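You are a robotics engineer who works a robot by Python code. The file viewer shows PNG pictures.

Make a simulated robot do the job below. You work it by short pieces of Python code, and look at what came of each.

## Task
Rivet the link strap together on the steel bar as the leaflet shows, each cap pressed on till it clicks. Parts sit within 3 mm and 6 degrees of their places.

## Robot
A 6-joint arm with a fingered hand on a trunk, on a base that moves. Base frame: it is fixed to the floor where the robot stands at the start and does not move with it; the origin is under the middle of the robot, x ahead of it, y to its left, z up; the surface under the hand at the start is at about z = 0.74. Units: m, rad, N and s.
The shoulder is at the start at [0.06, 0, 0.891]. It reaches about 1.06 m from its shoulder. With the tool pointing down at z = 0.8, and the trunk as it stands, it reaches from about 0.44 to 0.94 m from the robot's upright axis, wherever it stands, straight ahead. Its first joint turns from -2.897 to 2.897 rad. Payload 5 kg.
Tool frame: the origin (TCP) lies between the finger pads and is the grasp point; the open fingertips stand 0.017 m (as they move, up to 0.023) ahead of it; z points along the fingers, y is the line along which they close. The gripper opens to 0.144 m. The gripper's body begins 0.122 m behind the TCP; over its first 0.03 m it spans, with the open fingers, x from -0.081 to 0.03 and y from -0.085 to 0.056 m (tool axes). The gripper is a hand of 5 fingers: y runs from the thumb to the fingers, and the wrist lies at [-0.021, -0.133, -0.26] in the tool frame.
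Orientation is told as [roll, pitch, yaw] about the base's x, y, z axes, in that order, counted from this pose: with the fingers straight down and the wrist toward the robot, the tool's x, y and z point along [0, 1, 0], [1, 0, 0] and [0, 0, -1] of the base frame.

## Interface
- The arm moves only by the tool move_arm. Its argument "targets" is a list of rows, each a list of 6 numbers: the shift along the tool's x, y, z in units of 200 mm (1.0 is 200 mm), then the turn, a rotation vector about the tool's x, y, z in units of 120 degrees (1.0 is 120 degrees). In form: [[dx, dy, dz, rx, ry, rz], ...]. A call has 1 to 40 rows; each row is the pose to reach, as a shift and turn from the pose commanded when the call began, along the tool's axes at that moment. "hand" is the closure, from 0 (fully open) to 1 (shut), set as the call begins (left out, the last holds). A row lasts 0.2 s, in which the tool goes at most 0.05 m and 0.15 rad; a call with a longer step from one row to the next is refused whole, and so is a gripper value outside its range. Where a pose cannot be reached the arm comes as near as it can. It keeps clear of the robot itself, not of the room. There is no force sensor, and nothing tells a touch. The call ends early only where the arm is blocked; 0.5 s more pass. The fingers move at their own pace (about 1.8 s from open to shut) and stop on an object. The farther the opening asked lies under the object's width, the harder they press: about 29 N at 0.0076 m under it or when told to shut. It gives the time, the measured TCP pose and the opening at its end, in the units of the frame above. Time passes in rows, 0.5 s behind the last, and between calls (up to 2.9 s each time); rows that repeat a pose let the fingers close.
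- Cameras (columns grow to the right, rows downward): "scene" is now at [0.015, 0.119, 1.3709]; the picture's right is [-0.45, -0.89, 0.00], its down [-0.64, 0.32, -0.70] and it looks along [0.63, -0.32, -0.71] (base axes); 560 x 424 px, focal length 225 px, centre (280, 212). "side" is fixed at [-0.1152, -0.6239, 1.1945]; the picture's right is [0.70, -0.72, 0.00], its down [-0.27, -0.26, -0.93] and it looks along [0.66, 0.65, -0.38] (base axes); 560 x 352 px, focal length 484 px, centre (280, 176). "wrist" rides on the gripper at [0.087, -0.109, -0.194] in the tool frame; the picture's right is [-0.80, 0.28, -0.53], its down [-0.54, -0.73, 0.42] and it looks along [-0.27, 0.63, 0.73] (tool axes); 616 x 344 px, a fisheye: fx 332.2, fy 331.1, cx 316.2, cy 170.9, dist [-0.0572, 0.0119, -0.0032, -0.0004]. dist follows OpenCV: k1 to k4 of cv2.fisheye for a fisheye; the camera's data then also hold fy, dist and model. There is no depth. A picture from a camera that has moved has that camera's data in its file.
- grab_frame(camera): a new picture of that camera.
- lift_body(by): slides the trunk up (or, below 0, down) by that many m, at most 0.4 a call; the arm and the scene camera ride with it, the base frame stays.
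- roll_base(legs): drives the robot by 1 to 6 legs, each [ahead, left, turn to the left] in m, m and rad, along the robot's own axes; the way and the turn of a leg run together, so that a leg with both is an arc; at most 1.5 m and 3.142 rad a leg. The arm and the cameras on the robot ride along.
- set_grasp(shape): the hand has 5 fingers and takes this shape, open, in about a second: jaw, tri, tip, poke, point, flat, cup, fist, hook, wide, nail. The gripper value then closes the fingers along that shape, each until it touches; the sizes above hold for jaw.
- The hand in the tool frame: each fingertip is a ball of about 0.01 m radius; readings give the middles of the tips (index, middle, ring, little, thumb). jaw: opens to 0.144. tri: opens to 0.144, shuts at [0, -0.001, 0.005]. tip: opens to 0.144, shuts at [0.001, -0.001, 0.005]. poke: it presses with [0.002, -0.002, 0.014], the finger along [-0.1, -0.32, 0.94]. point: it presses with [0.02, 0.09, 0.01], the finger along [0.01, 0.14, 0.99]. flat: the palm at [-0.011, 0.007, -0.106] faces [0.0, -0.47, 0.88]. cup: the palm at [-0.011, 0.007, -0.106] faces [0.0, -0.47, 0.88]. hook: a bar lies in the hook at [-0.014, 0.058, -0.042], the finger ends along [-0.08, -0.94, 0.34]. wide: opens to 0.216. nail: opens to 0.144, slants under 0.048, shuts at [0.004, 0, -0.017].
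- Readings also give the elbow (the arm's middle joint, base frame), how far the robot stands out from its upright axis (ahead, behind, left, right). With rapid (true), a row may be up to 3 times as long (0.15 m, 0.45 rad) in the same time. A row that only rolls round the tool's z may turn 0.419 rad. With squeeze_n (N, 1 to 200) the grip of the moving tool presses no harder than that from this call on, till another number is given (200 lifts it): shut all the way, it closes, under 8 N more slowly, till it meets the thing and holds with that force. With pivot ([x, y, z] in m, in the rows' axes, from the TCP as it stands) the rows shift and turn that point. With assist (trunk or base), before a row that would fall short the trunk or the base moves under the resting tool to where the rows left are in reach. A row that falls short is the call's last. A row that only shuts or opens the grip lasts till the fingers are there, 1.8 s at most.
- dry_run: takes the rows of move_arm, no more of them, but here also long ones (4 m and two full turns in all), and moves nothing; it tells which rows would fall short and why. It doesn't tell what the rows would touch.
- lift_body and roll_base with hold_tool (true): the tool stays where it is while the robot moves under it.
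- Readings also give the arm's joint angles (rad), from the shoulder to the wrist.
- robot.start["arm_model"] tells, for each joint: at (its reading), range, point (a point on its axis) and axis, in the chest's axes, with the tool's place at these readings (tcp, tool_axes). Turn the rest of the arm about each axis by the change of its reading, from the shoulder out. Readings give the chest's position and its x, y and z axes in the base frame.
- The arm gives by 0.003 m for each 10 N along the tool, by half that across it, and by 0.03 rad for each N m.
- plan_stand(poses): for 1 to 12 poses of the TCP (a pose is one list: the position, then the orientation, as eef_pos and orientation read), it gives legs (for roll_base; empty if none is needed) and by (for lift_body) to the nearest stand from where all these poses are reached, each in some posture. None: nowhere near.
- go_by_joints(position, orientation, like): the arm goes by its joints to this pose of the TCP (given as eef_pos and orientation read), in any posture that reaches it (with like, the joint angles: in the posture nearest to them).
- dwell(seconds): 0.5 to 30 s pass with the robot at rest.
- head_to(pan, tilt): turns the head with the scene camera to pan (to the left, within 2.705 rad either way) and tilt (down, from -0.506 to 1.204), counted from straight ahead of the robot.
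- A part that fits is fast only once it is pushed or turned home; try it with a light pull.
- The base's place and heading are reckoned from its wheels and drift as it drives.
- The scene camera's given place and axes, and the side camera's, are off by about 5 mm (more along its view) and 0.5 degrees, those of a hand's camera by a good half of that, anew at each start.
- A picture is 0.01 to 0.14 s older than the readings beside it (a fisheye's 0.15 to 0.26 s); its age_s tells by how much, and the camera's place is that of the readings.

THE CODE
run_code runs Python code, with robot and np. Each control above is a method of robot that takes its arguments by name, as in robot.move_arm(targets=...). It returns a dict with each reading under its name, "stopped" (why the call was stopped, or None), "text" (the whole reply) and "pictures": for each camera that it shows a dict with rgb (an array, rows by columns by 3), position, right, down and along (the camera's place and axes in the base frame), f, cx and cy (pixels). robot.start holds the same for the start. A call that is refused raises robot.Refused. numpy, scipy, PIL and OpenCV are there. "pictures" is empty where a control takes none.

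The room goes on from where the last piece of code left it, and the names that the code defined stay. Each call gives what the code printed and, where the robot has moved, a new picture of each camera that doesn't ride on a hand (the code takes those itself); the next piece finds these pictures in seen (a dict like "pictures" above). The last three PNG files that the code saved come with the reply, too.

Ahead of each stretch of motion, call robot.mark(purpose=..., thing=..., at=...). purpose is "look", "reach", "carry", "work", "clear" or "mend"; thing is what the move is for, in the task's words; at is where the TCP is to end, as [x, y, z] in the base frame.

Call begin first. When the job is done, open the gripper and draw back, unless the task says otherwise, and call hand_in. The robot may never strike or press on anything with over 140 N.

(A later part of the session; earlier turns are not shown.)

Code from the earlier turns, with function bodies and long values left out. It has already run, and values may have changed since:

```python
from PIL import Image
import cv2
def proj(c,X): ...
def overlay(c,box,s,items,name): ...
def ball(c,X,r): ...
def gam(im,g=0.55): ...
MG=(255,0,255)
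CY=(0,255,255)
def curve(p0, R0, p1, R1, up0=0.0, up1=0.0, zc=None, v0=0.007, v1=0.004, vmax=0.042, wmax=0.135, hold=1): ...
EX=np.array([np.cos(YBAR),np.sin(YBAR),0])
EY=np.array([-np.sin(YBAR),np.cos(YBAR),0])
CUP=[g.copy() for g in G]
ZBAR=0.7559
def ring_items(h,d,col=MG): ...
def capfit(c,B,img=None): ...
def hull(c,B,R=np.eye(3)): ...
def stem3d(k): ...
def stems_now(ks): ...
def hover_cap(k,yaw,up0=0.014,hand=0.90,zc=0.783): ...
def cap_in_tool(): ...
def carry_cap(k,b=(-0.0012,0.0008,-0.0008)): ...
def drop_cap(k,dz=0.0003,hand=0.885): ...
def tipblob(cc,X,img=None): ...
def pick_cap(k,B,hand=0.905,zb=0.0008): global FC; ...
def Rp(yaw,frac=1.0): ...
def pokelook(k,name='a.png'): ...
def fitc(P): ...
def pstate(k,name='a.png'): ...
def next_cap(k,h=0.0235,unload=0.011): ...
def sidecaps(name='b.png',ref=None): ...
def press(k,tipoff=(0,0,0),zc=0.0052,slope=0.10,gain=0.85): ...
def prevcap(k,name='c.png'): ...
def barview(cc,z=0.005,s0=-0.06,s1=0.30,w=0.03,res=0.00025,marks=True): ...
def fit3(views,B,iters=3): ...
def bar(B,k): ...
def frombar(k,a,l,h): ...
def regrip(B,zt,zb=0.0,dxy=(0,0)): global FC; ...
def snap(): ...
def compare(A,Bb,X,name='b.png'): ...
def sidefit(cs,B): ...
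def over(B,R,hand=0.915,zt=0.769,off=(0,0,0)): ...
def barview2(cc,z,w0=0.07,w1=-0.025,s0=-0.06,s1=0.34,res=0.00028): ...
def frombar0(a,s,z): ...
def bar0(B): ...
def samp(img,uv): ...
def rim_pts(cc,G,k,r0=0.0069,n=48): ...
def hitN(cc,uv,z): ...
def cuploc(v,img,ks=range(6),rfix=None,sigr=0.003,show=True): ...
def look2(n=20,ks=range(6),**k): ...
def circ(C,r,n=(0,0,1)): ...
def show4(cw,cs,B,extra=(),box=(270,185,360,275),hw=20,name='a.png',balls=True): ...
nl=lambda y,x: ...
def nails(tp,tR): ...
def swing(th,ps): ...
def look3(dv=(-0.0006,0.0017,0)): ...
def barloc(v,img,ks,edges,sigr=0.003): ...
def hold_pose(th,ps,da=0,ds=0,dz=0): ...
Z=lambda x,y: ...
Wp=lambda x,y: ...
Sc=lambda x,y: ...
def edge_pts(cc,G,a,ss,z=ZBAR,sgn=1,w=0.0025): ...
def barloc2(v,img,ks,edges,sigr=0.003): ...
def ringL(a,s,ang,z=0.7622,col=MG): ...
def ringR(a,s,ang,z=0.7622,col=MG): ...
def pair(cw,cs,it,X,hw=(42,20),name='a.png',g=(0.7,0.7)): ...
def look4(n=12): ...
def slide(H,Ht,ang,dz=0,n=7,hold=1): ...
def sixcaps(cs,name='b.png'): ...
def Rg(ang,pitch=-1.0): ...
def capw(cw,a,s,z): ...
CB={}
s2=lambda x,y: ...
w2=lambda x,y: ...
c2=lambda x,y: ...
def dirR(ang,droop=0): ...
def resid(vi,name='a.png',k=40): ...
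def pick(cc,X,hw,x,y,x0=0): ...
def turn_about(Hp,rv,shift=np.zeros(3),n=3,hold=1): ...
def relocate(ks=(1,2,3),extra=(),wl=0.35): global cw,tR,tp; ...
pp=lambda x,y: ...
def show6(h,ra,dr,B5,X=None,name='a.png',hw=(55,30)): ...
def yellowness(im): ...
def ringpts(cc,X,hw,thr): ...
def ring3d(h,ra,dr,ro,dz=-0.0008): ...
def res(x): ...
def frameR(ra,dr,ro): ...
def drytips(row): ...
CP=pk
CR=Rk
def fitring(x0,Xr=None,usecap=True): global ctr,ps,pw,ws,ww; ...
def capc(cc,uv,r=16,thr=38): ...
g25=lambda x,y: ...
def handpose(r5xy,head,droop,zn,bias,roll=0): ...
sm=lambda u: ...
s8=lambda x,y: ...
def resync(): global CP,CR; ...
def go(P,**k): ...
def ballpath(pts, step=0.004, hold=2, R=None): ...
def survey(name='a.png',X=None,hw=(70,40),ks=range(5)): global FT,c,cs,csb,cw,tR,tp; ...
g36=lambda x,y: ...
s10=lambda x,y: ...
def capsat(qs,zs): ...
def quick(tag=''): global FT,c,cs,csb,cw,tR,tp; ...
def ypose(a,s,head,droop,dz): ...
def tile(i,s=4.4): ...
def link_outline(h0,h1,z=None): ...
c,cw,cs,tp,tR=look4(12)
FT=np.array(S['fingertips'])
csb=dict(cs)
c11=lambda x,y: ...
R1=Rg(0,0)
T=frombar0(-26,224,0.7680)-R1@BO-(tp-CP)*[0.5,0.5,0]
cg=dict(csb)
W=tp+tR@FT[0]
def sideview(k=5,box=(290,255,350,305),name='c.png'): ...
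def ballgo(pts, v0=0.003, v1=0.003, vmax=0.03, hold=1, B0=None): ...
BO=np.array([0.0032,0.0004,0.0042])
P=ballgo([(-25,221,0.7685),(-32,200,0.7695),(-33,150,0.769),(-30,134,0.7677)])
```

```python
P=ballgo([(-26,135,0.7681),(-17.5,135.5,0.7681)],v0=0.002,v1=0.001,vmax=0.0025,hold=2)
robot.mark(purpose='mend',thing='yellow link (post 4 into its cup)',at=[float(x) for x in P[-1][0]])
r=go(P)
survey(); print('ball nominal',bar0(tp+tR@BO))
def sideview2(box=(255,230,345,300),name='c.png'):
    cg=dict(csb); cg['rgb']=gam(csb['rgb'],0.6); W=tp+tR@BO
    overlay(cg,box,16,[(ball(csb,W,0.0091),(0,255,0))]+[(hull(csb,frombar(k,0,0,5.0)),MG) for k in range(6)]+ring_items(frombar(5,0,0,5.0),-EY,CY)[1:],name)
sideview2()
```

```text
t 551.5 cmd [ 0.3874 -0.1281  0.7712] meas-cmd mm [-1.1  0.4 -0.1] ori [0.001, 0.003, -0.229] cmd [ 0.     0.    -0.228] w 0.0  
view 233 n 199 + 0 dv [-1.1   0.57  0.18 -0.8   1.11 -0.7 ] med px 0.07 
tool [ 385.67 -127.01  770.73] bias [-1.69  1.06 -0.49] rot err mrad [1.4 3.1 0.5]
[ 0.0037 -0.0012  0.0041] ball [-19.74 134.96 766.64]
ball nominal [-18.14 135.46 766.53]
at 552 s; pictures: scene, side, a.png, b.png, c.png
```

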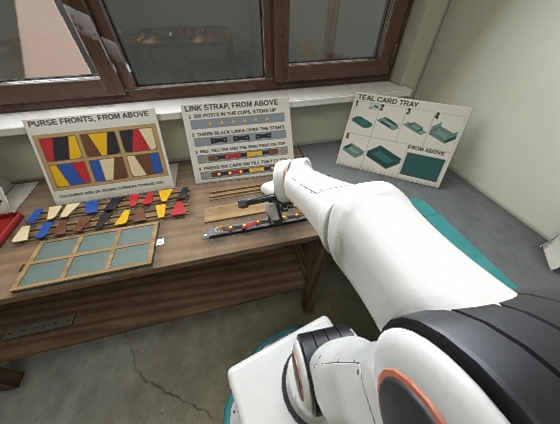

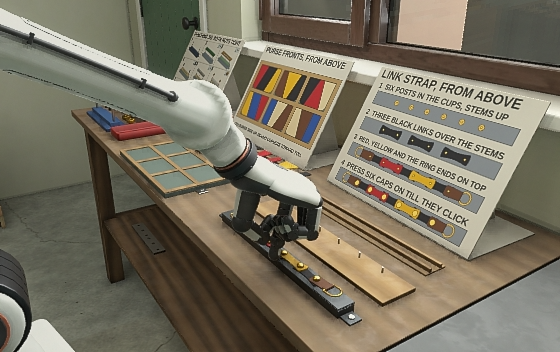

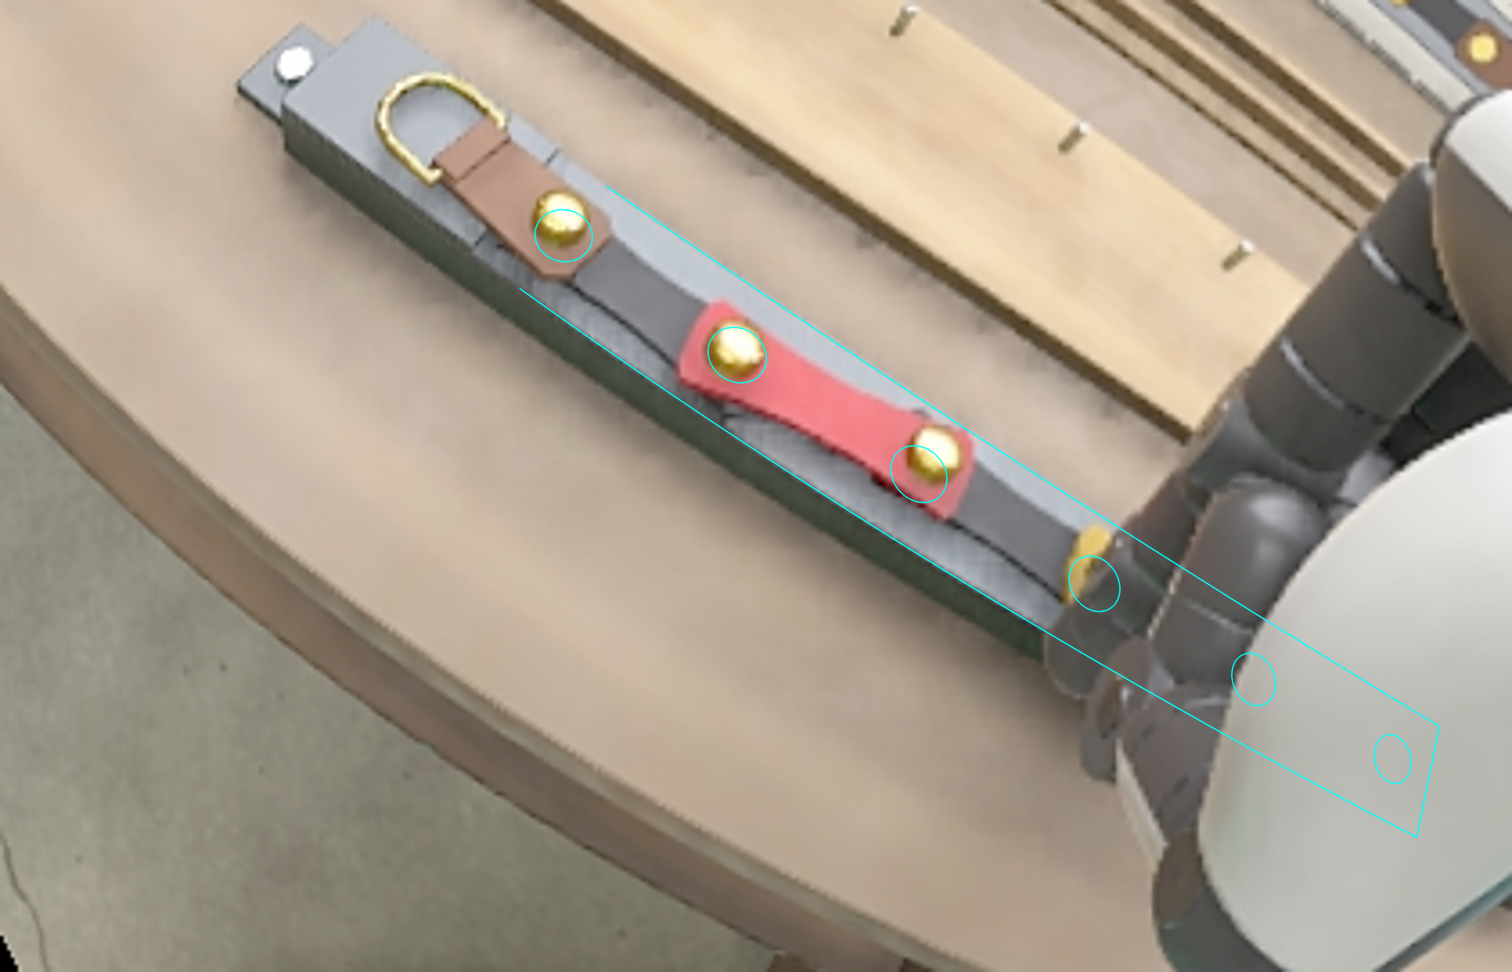

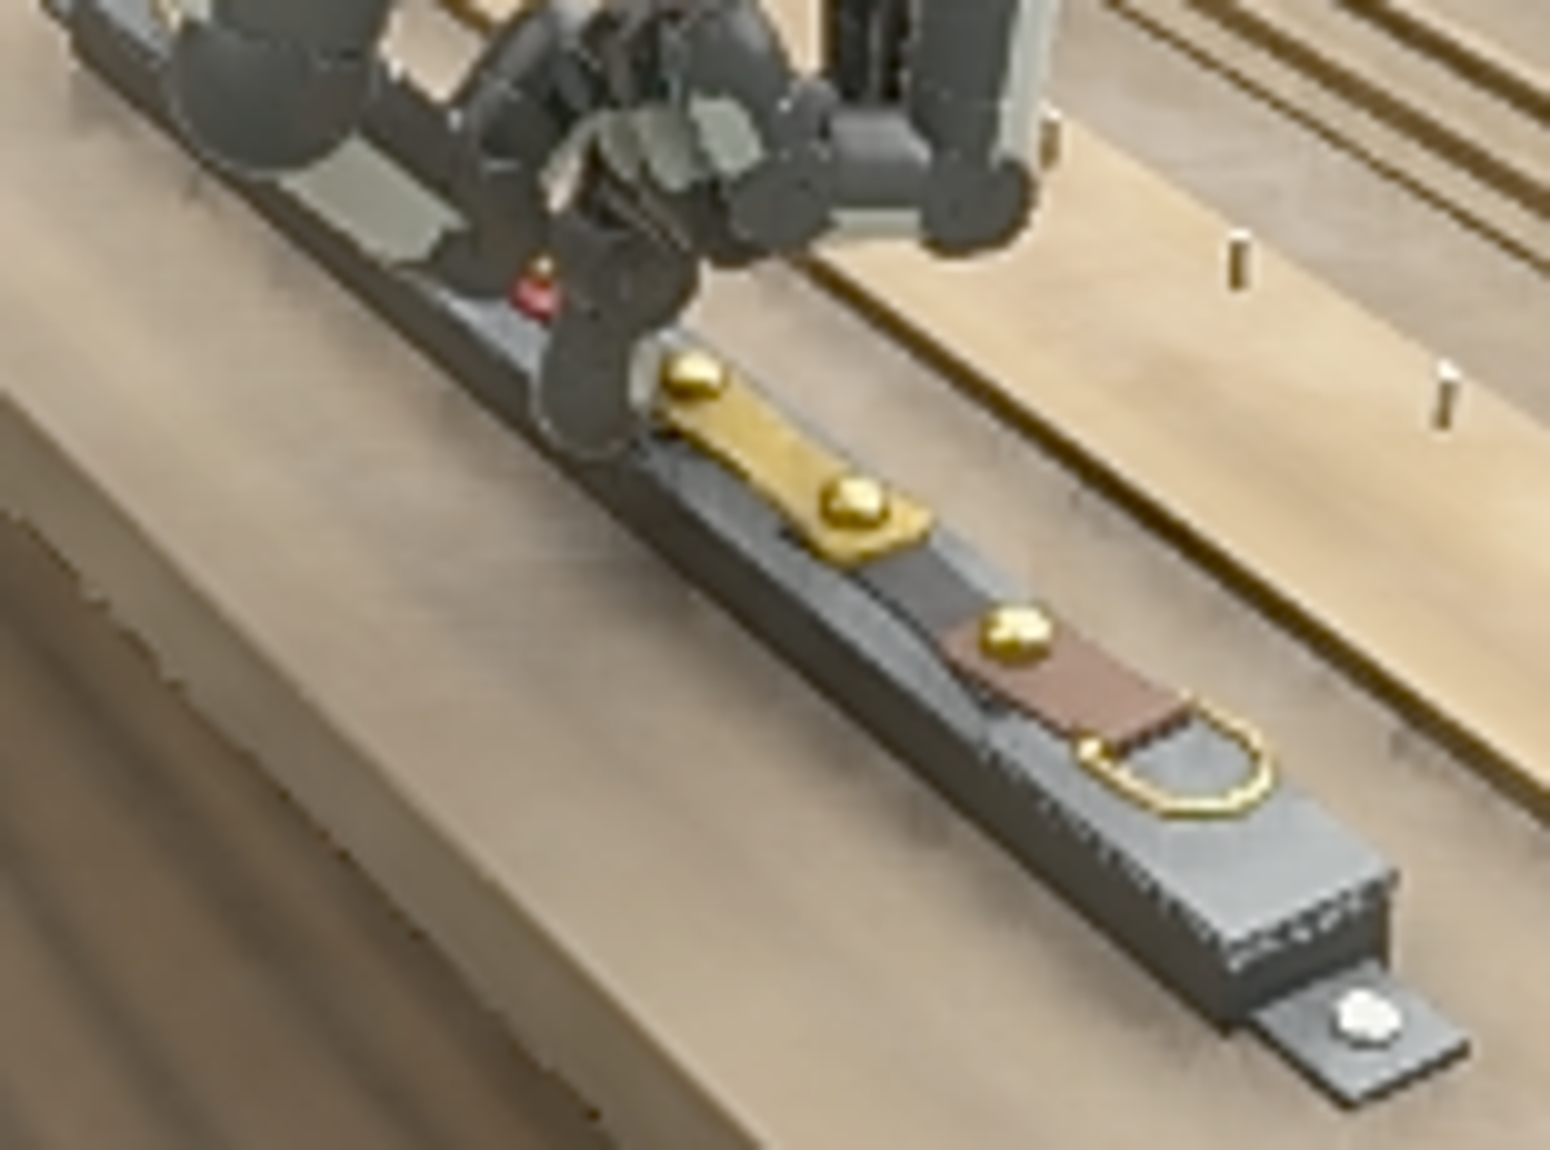

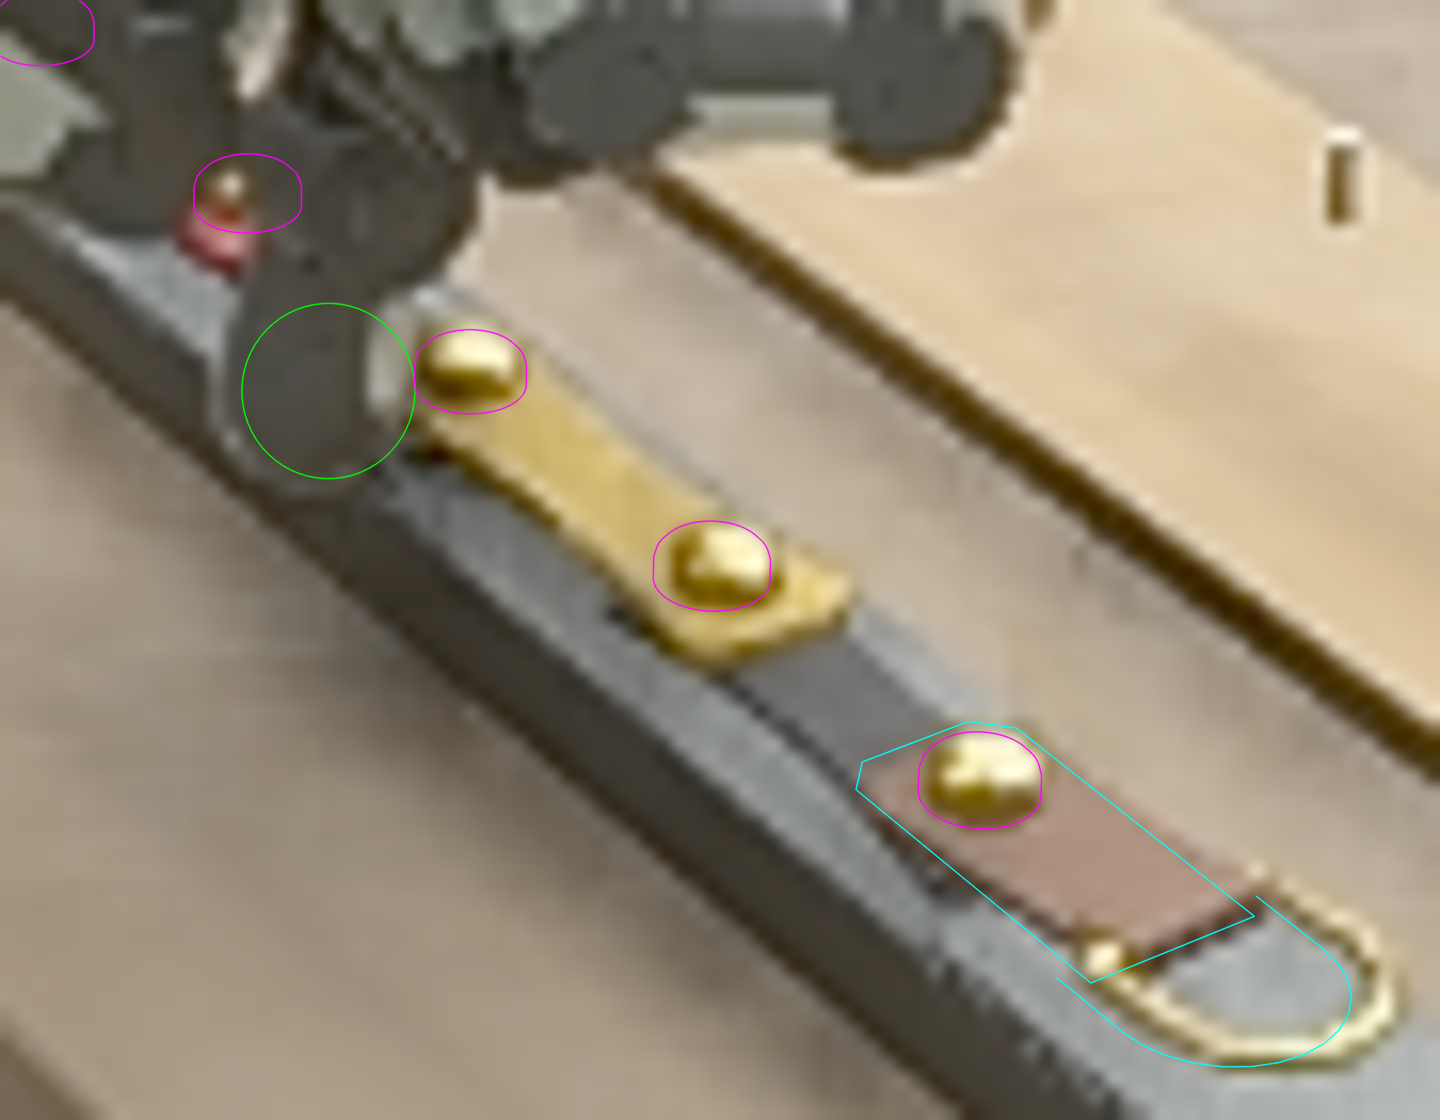

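```python
for z in (0.7609,0.7627):
    print('z',z); capsat([(560,218),(735,350),(936,453)],[z]*3)
    for k in (3,4,5): print(k+1,bar0(sidefit(csb,frombar(k,0,0,(z-ZBAR)*1000))))
```

```text
z 0.7609
1 [ -0.87  -1.17 760.9 ] 40 0.44
2 [ -2.98  44.22 760.9 ] 39 0.29
3 [  2.2  90.  760.9] 31 0.26
4 [ -0.7  134.81 760.9 ]
5 [  0.62 180.84 760.9 ]
6 [  0.71 225.29 760.9 ]
z 0.7627
1 [ -1.92  -0.82 762.7 ] 40 0.33
2 [ -3.99  44.29 762.7 ] 38 0.37
3 [  1.34  89.65 762.7 ] 30 0.19
4 [ -2.53 136.89 762.7 ]
5 [ -1.94 182.47 762.7 ]
6 [ -0.9  227.35 762.7 ]
at 552 s; pictures: none, as the robot has not moved
```

```python
P=ballgo([(-24,132,0.7675),(-28,110,0.768),(-29,60,0.7678),(-26.5,44,0.7668)])
robot.mark(purpose='mend',thing='red link (post 2 into its cup)',at=[float(x) for x in P[-1][0]])
r=go(P)
survey(); print('ball nominal',bar0(tp+tR@BO)); sideview2()
def meas(ksw,kss):
    for z in (0.7609,0.7627):
        o=[]
        for k in ksw:
            B=np.r_[CB[k][:2],z]
            for i in range(3): B,n,e=capfit(cw,B)
            o.append(f'w{k+1} {bar0(B)[:2]} n{n} e{e}')
        for k in kss: o.append(f's{k+1} {bar0(sidefit(csb,frombar(k,0,0,(z-ZBAR)*1000)))[:2]}')
        print(z,' | '.join(o))
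meas([0],[2,3,4,5])
```

```text
t 553.6 cmd [ 0.3998 -0.0371  0.7715] meas-cmd mm [-0.1  1.2 -0.6] ori [-0.001, 0.003, -0.229] cmd [ 0.     0.    -0.228] w 0.0  
view 234 n 250 + 0 dv [ 0.5   0.13  0.31 -1.82 -0.53  0.49] med px 0.05 
tool [399.5  -37.87 771.78] bias [-0.35 -0.79  0.29] rot err mrad [-1.1  3.9  0.3]
[0.0043 0.0012 0.0049] ball [-23.98  44.42 766.86]
ball nominal [-24.78  45.51 767.57]
0.7609 w1 [-1.84  0.2 ] n37 e0.28 | s3 [ 0.08 91.14] | s4 [ -1.   136.62] | s5 [  0.3  180.65] | s6 [  0.67 225.28]
0.7627 w1 [-2.7  -0.03] n36 e0.44 | s3 [-1.82 91.97] | s4 [ -1.82 134.52] | s5 [ -1.5  182.46] | s6 [ -1.04 227.29]
at 555 s; pictures: scene, side, a.png, b.png, c.png
```

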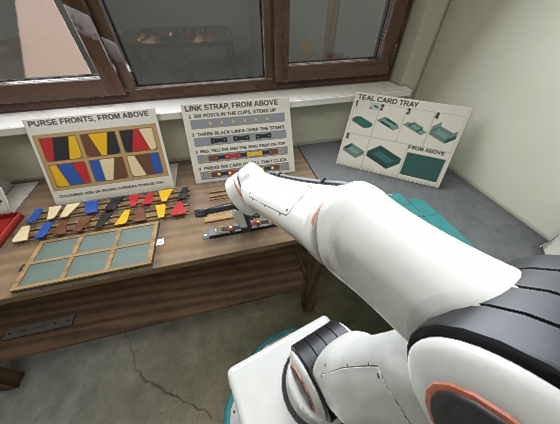

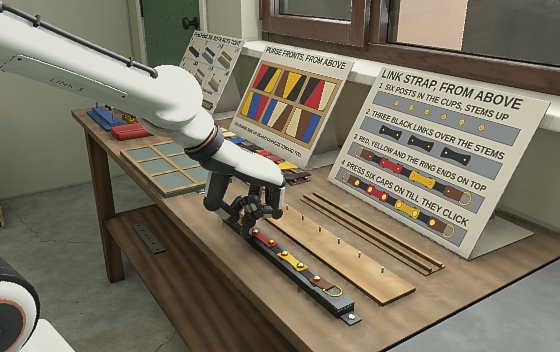

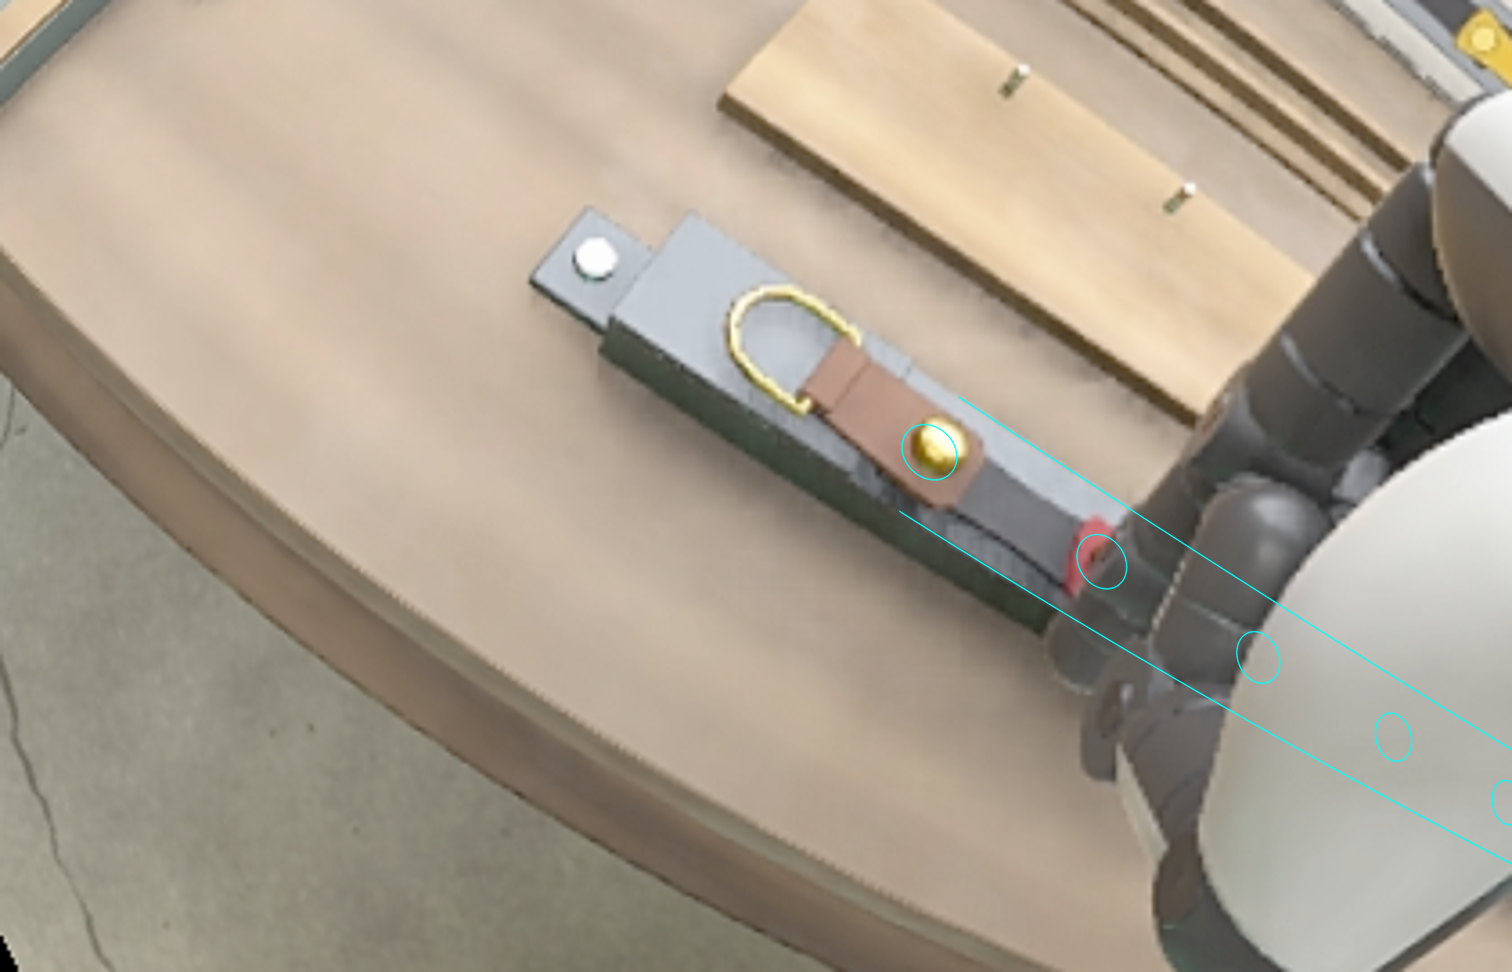

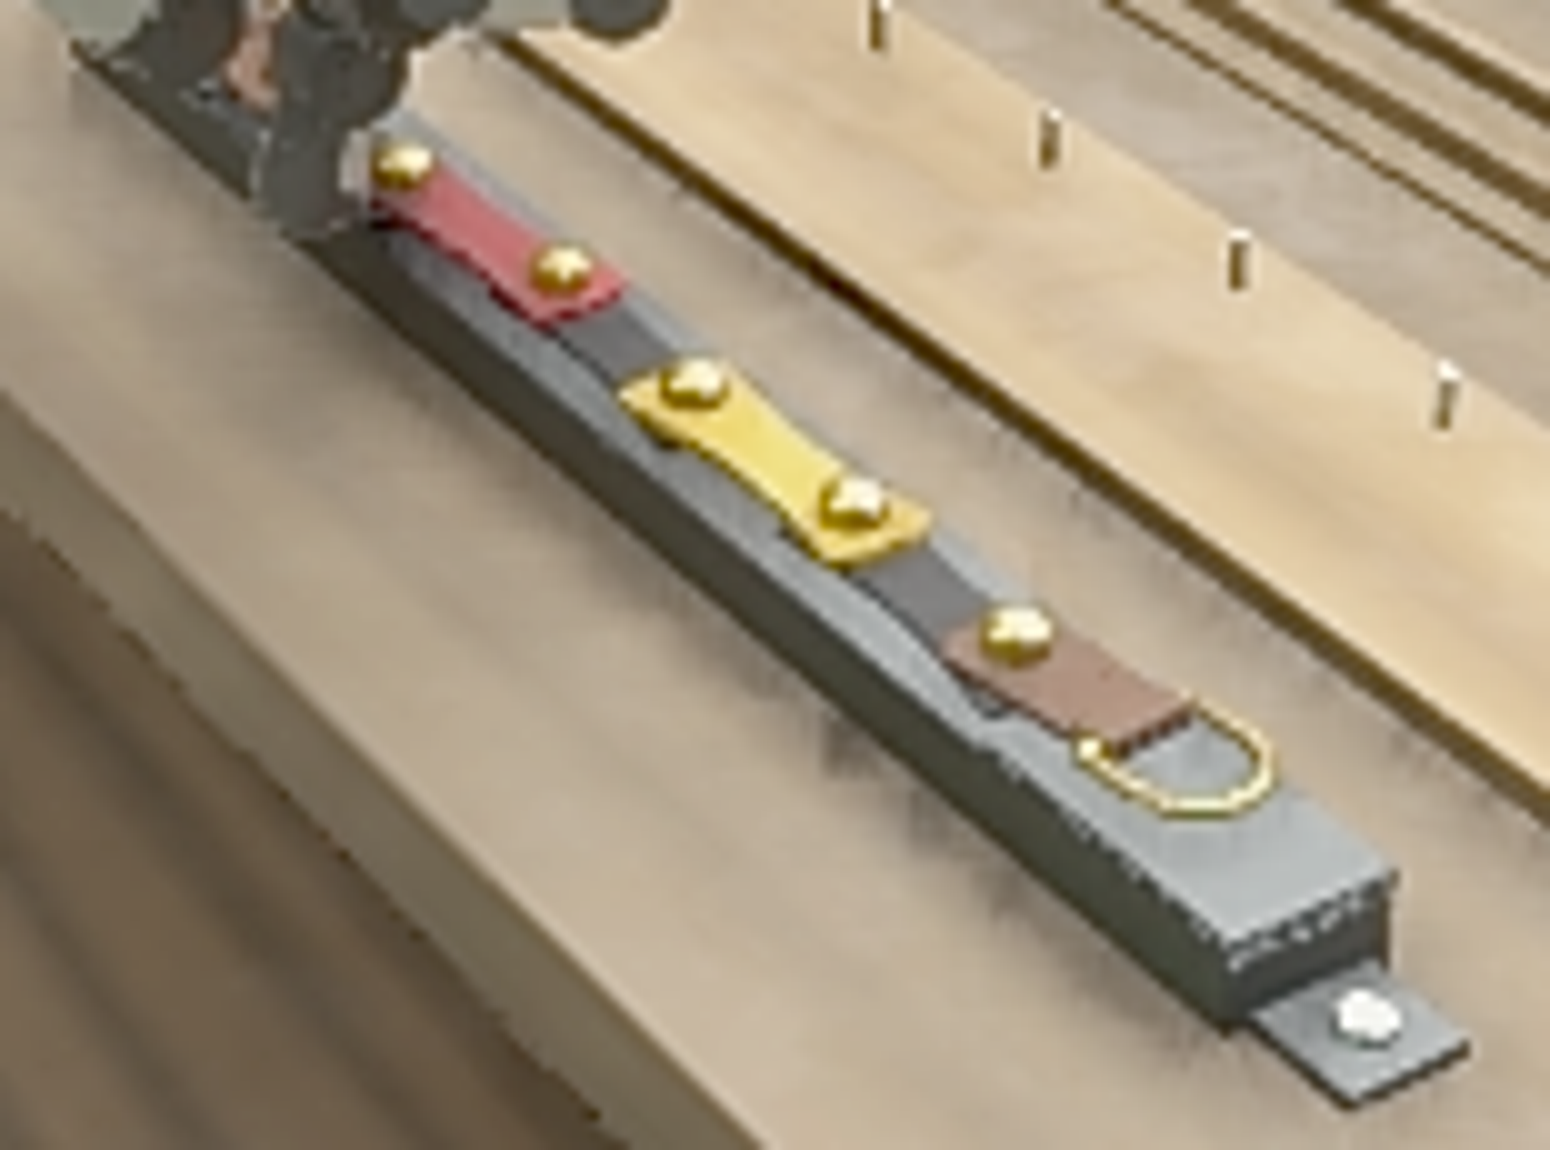

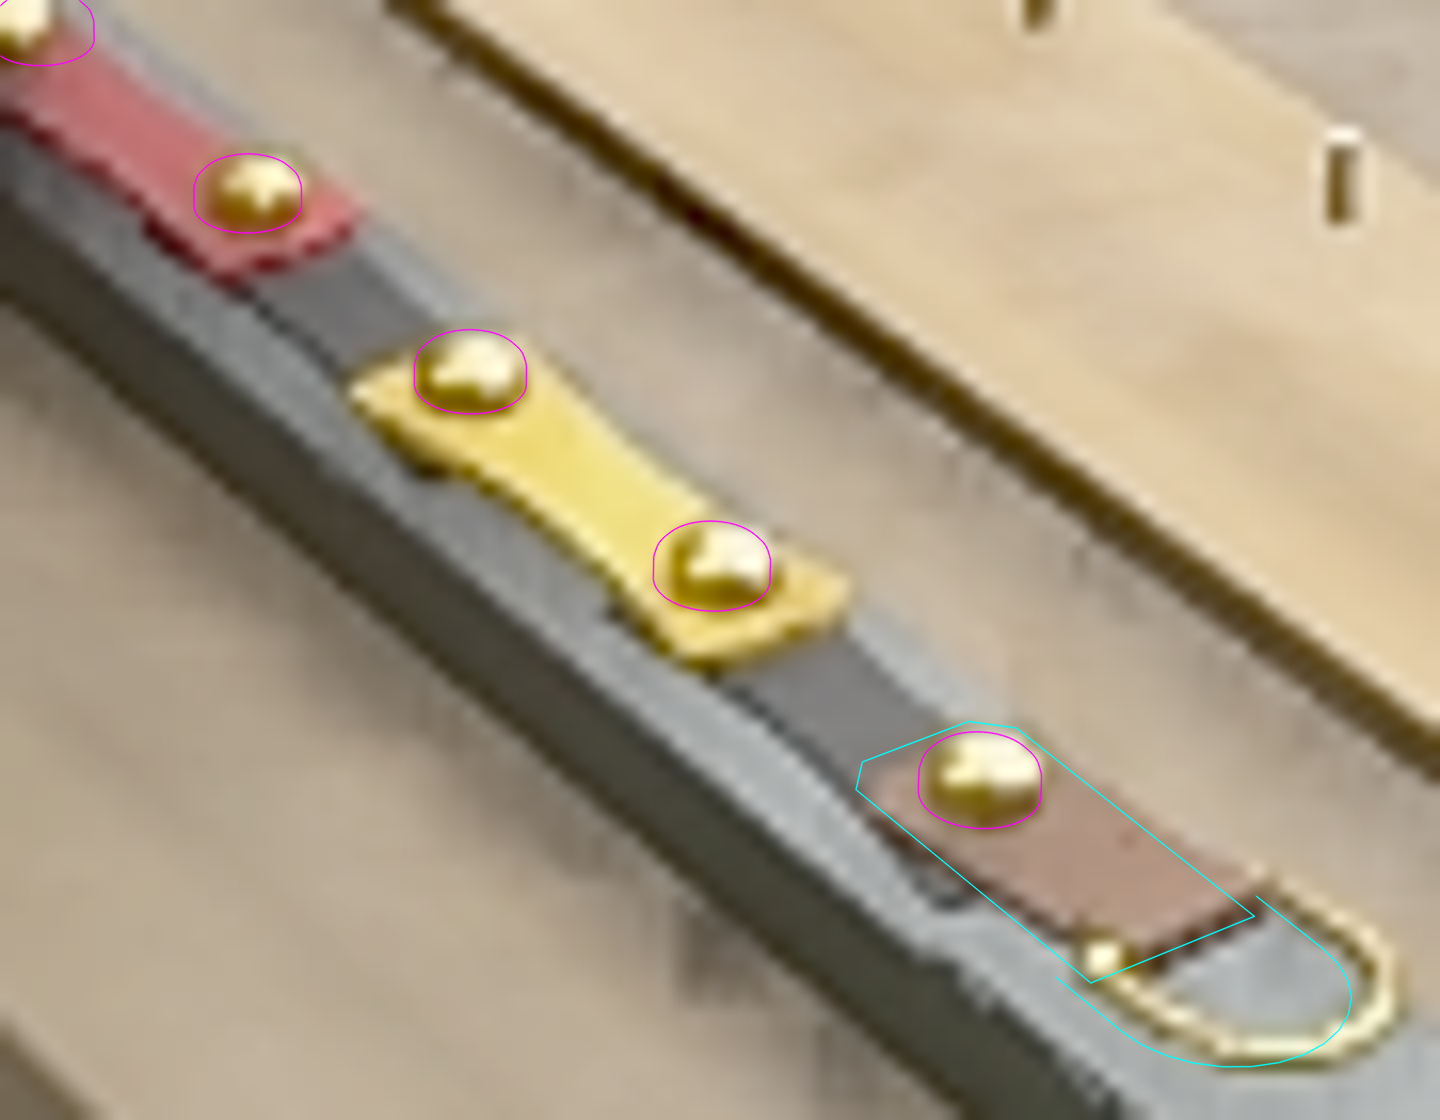

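```python
P=ballgo([(-22,44.5,0.7675),(-17.6,44.5,0.7675)],v0=0.0015,v1=0.0008,vmax=0.002,hold=2)
robot.mark(purpose='mend',thing='red link (post 2 into its cup)',at=[float(x) for x in P[-1][0]])
r=go(P)
survey(); print('ball nominal',bar0(tp+tR@BO)); sideview2(box=(230,210,320,280))
meas([0],[1,2,3,4,5])
```

```text
t 556.4 cmd [ 0.4071 -0.0377  0.7714] meas-cmd mm [ 0.   0.1 -0.8] ori [-0.001, 0.001, -0.229] cmd [ 0.     0.    -0.228] w 0.0  
view 235 n 277 + 0 dv [ 0.24 -0.13 -0.93  0.8   0.92 -0.19] med px 0.06 
tool [406.91 -37.57 771.46] bias [-0.16  0.14  0.04] rot err mrad [1.  3.2 0.7]
[ 0.0024 -0.0007  0.0043] ball [-18.72  44.34 767.16]
ball nominal [-17.62  43.54 767.26]
0.7609 w1 [0.06 0.35] n38 e0.44 | s2 [-0.45 47.01] | s3 [ 0.42 92.06] | s4 [ -1.19 136.86] | s5 [  0.53 180.91] | s6 [  0.68 225.27]
0.7627 w1 [-1.05  0.03] n38 e0.5 | s2 [ 1.65 42.07] | s3 [ 0.43 88.7 ] | s4 [ -2.41 134.93] | s5 [ -1.16 183.06] | s6 [ -1.05 227.32]
at 556 s; pictures: scene, side, a.png, b.png, c.png
```

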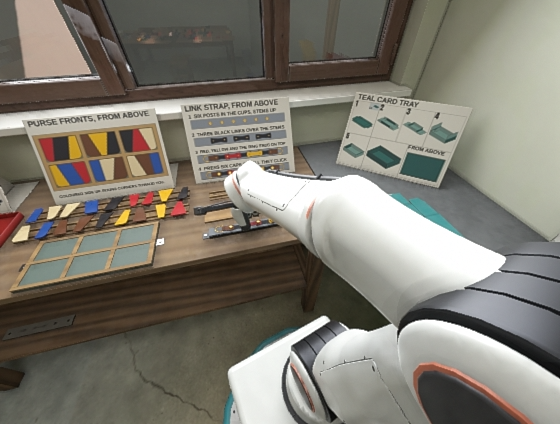

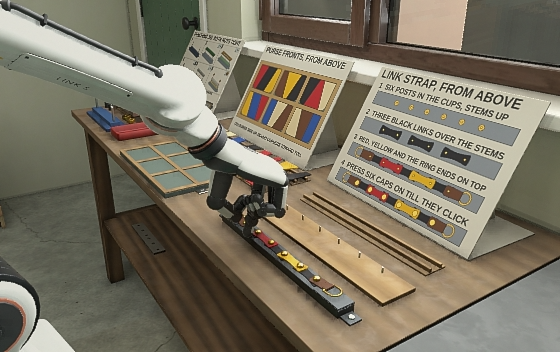

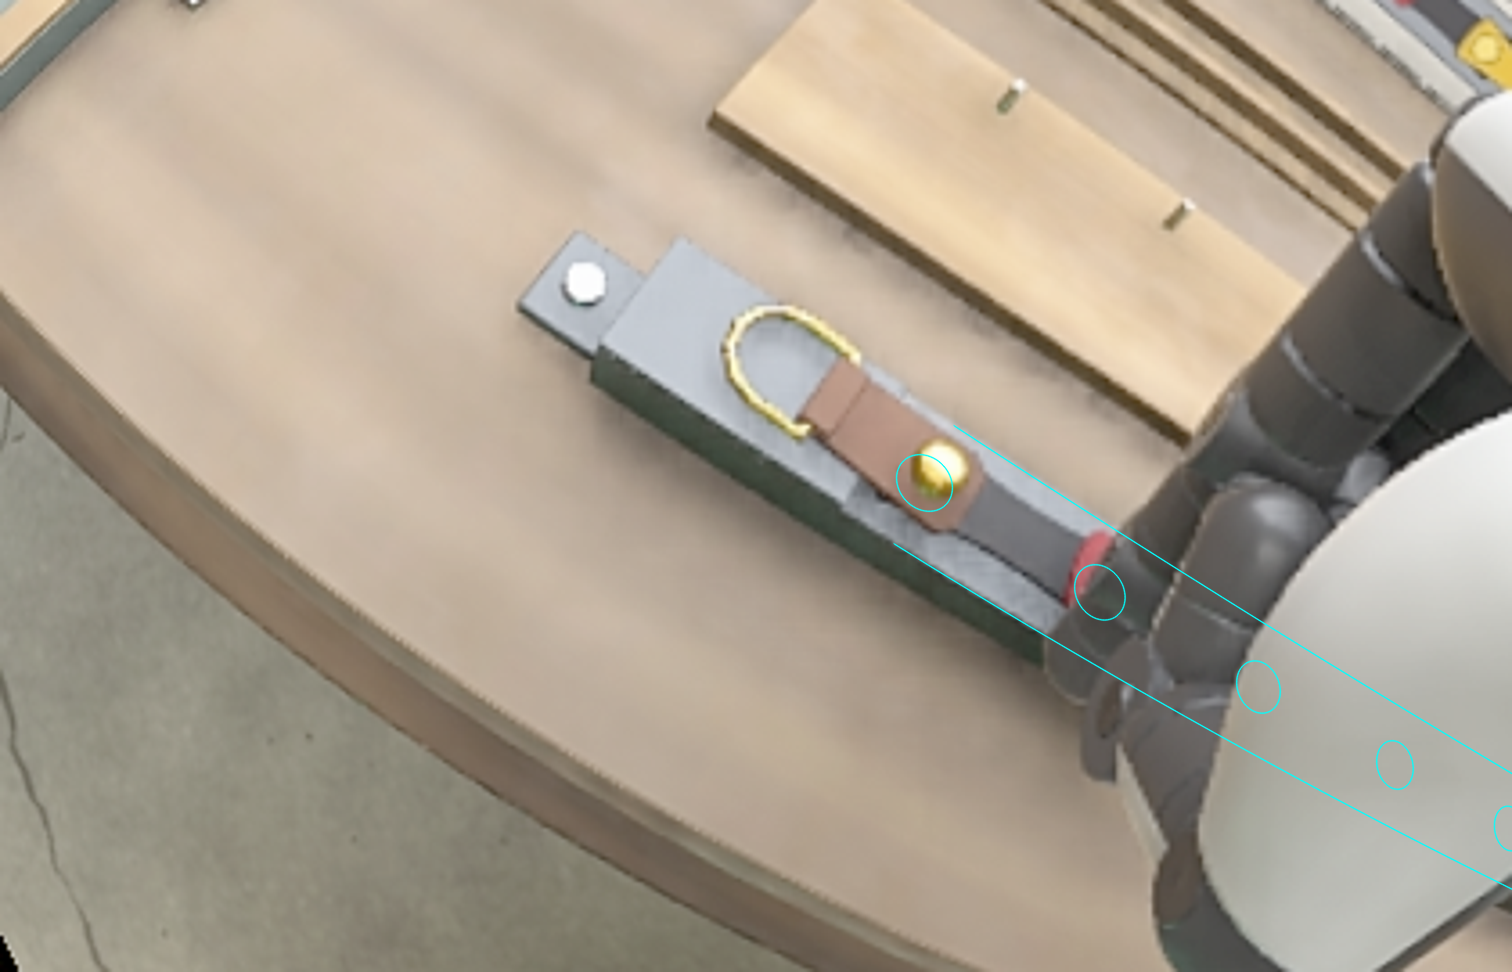

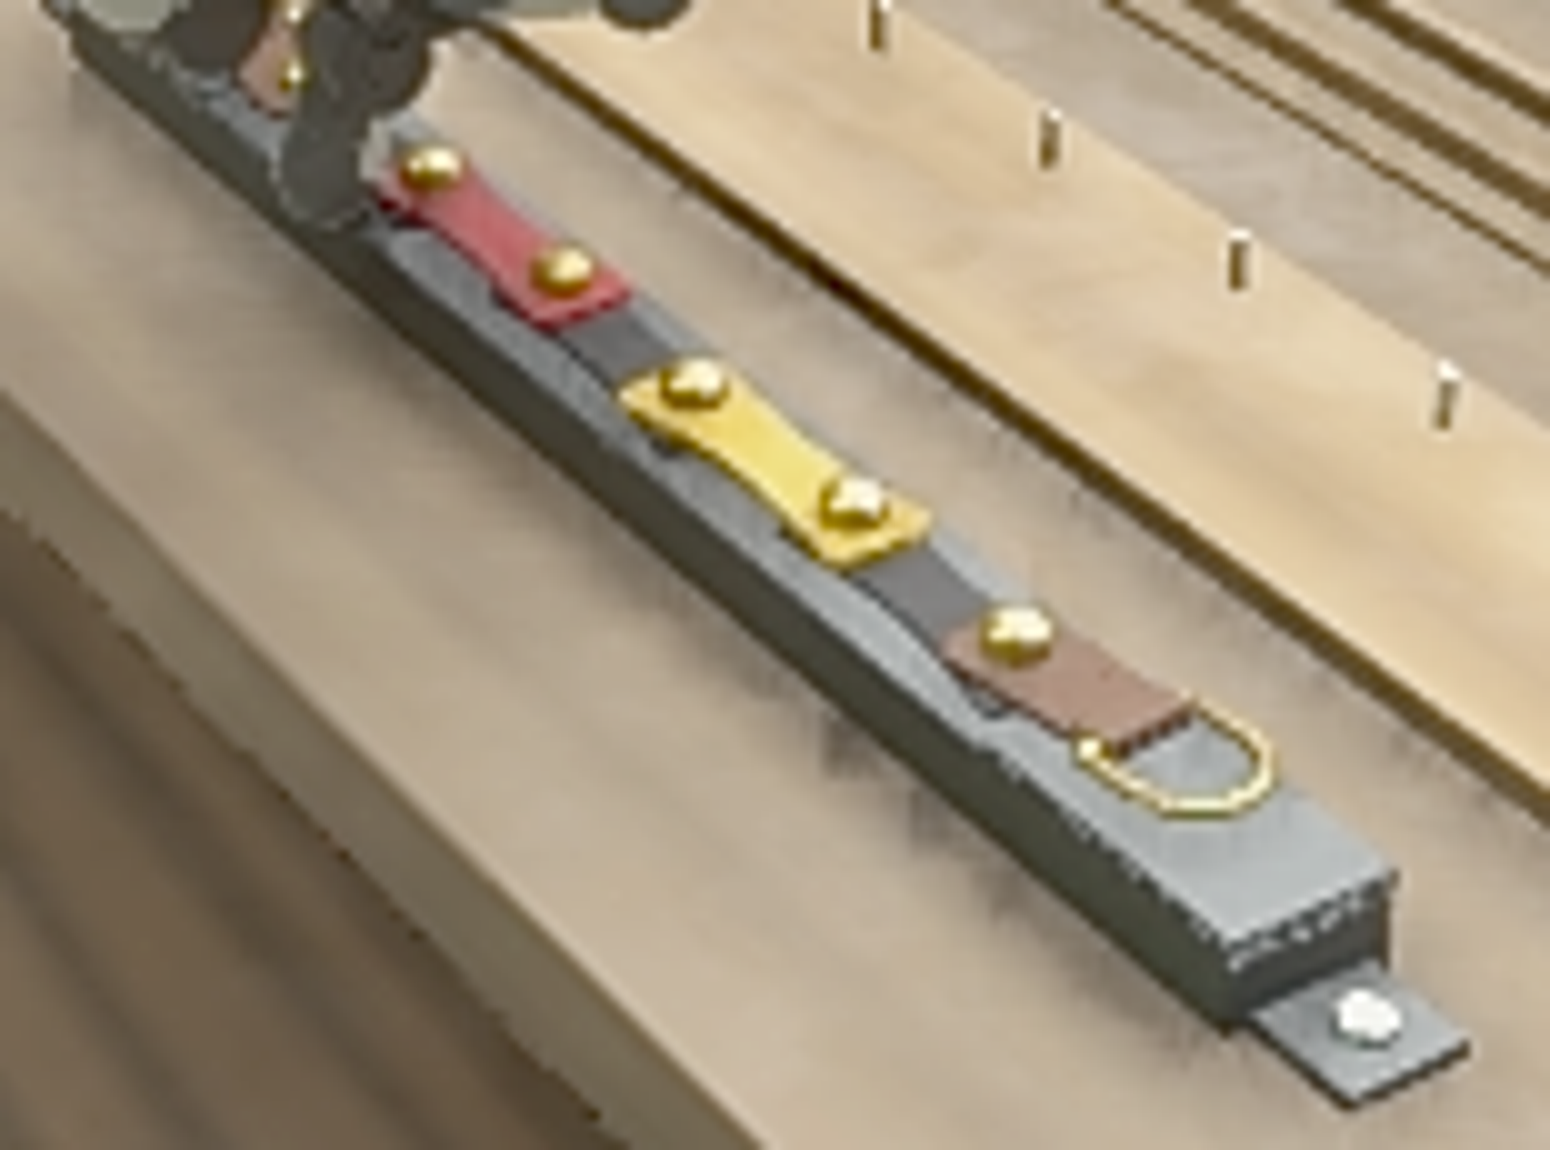

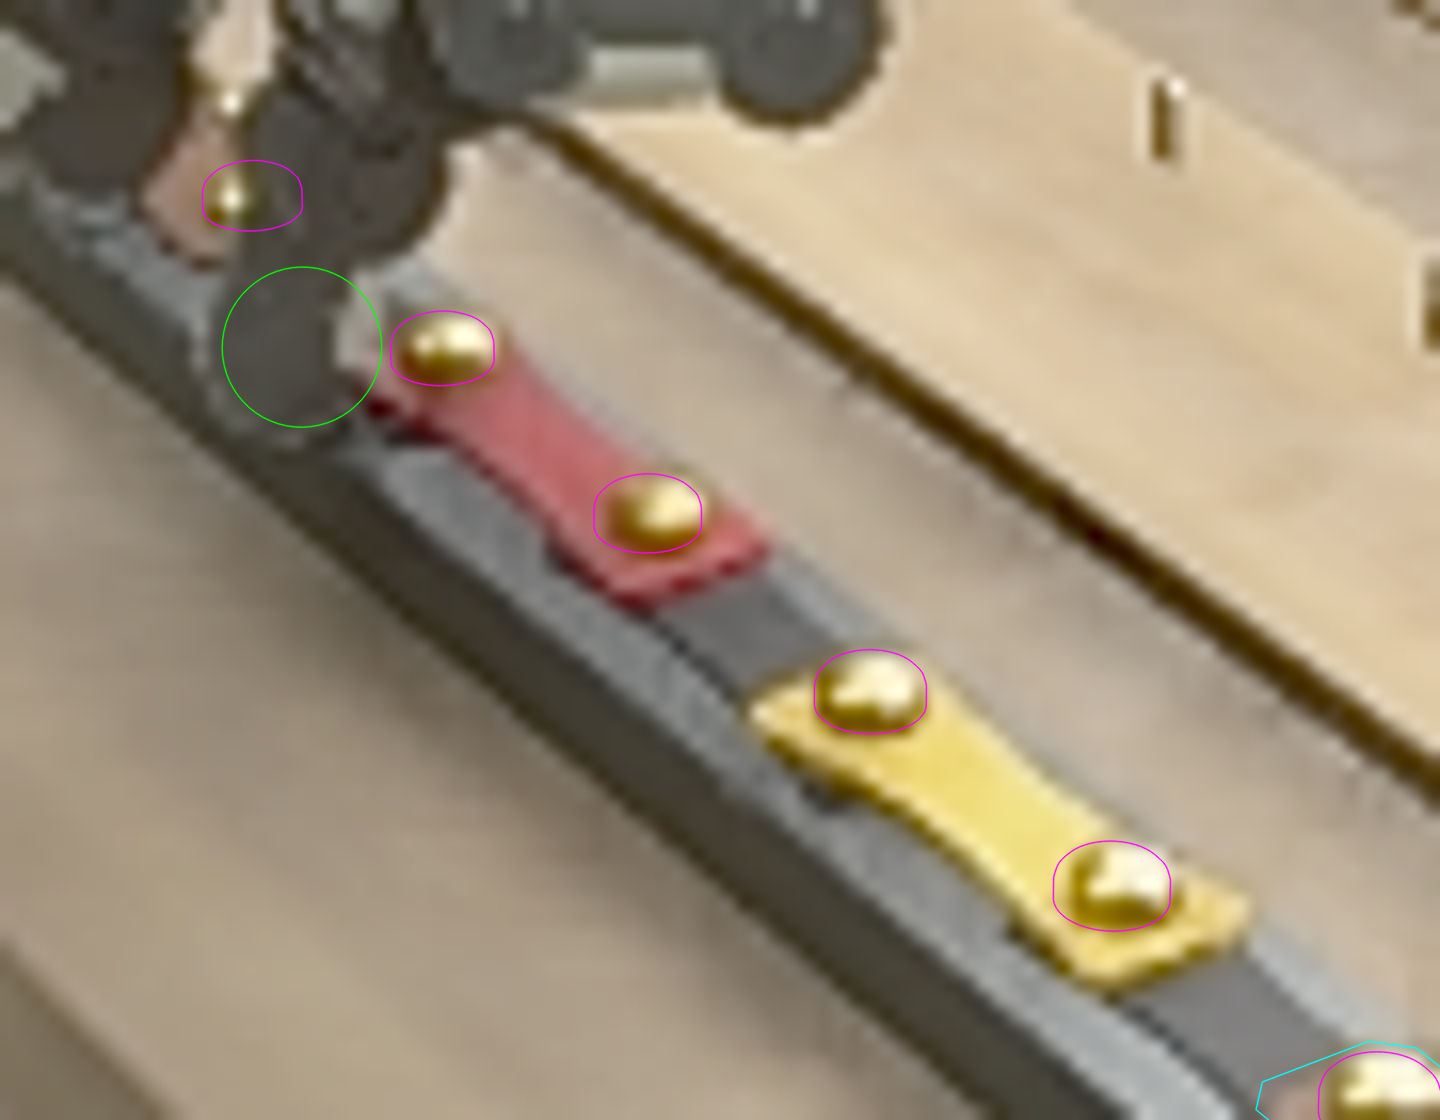

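```python
def topview(cc,z,s0,s1,w=0.028,res=0.00008,items=(),g=0.7):
    a=np.arange(s0,s1,res); b=np.arange(w,-w,-res); A,Bm=np.meshgrid(a,b)
    O=np.r_[CUP[0][:2],z]; P=O+(-EY)[None,None]*A[...,None]+EX[None,None]*Bm[...,None]
    uv=proj(cc,P).astype(np.float32); im=np.ascontiguousarray(cv2.remap(gam(cc['rgb'],g),uv[...,0],uv[...,1],cv2.INTER_CUBIC))
    for pts,col in items:
        d=np.atleast_2d(pts)-O; q=np.c_[(-d@EY-s0)/res,(w-d@EX)/res]
        cv2.polylines(im,[np.round(q*16).astype(np.int32)],False,col,1,cv2.LINE_AA,4)
    for s in np.arange(np.ceil(s0*100)/100,s1,0.01):
        q=int((s-s0)/res); cv2.line(im,(q,0),(q,10),CY,1); cv2.putText(im,str(int(round(s*1000))),(q-12,24),0,0.45,CY,1)
    for s in np.arange(-0.025,0.026,0.005): q=int((w-s)/res); cv2.line(im,(0,q),(8,q),CY,1); cv2.putText(im,str(int(round(s*1000))),(10,q+4),0,0.4,CY,1)
    return im
im=topview(cw,0.7609,-0.07,0.045,items=ring_items(frombar(0,0,0,5),EY,CY)+[(np.array([frombar0(0,-70,0.7609),frombar0(0,45,0.7609)]),MG)])
Image.fromarray(im).save('a.png')
im=topview(cw,0.7584,-0.085,0.03,items=[(np.array([frombar0(a,-85,0.7609),frombar0(a,45,0.7609)]),MG) for a in (-16,0,16)])
Image.fromarray(im).save('b.png')
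```

```text
at 556 s; pictures: a.png, b.png
```

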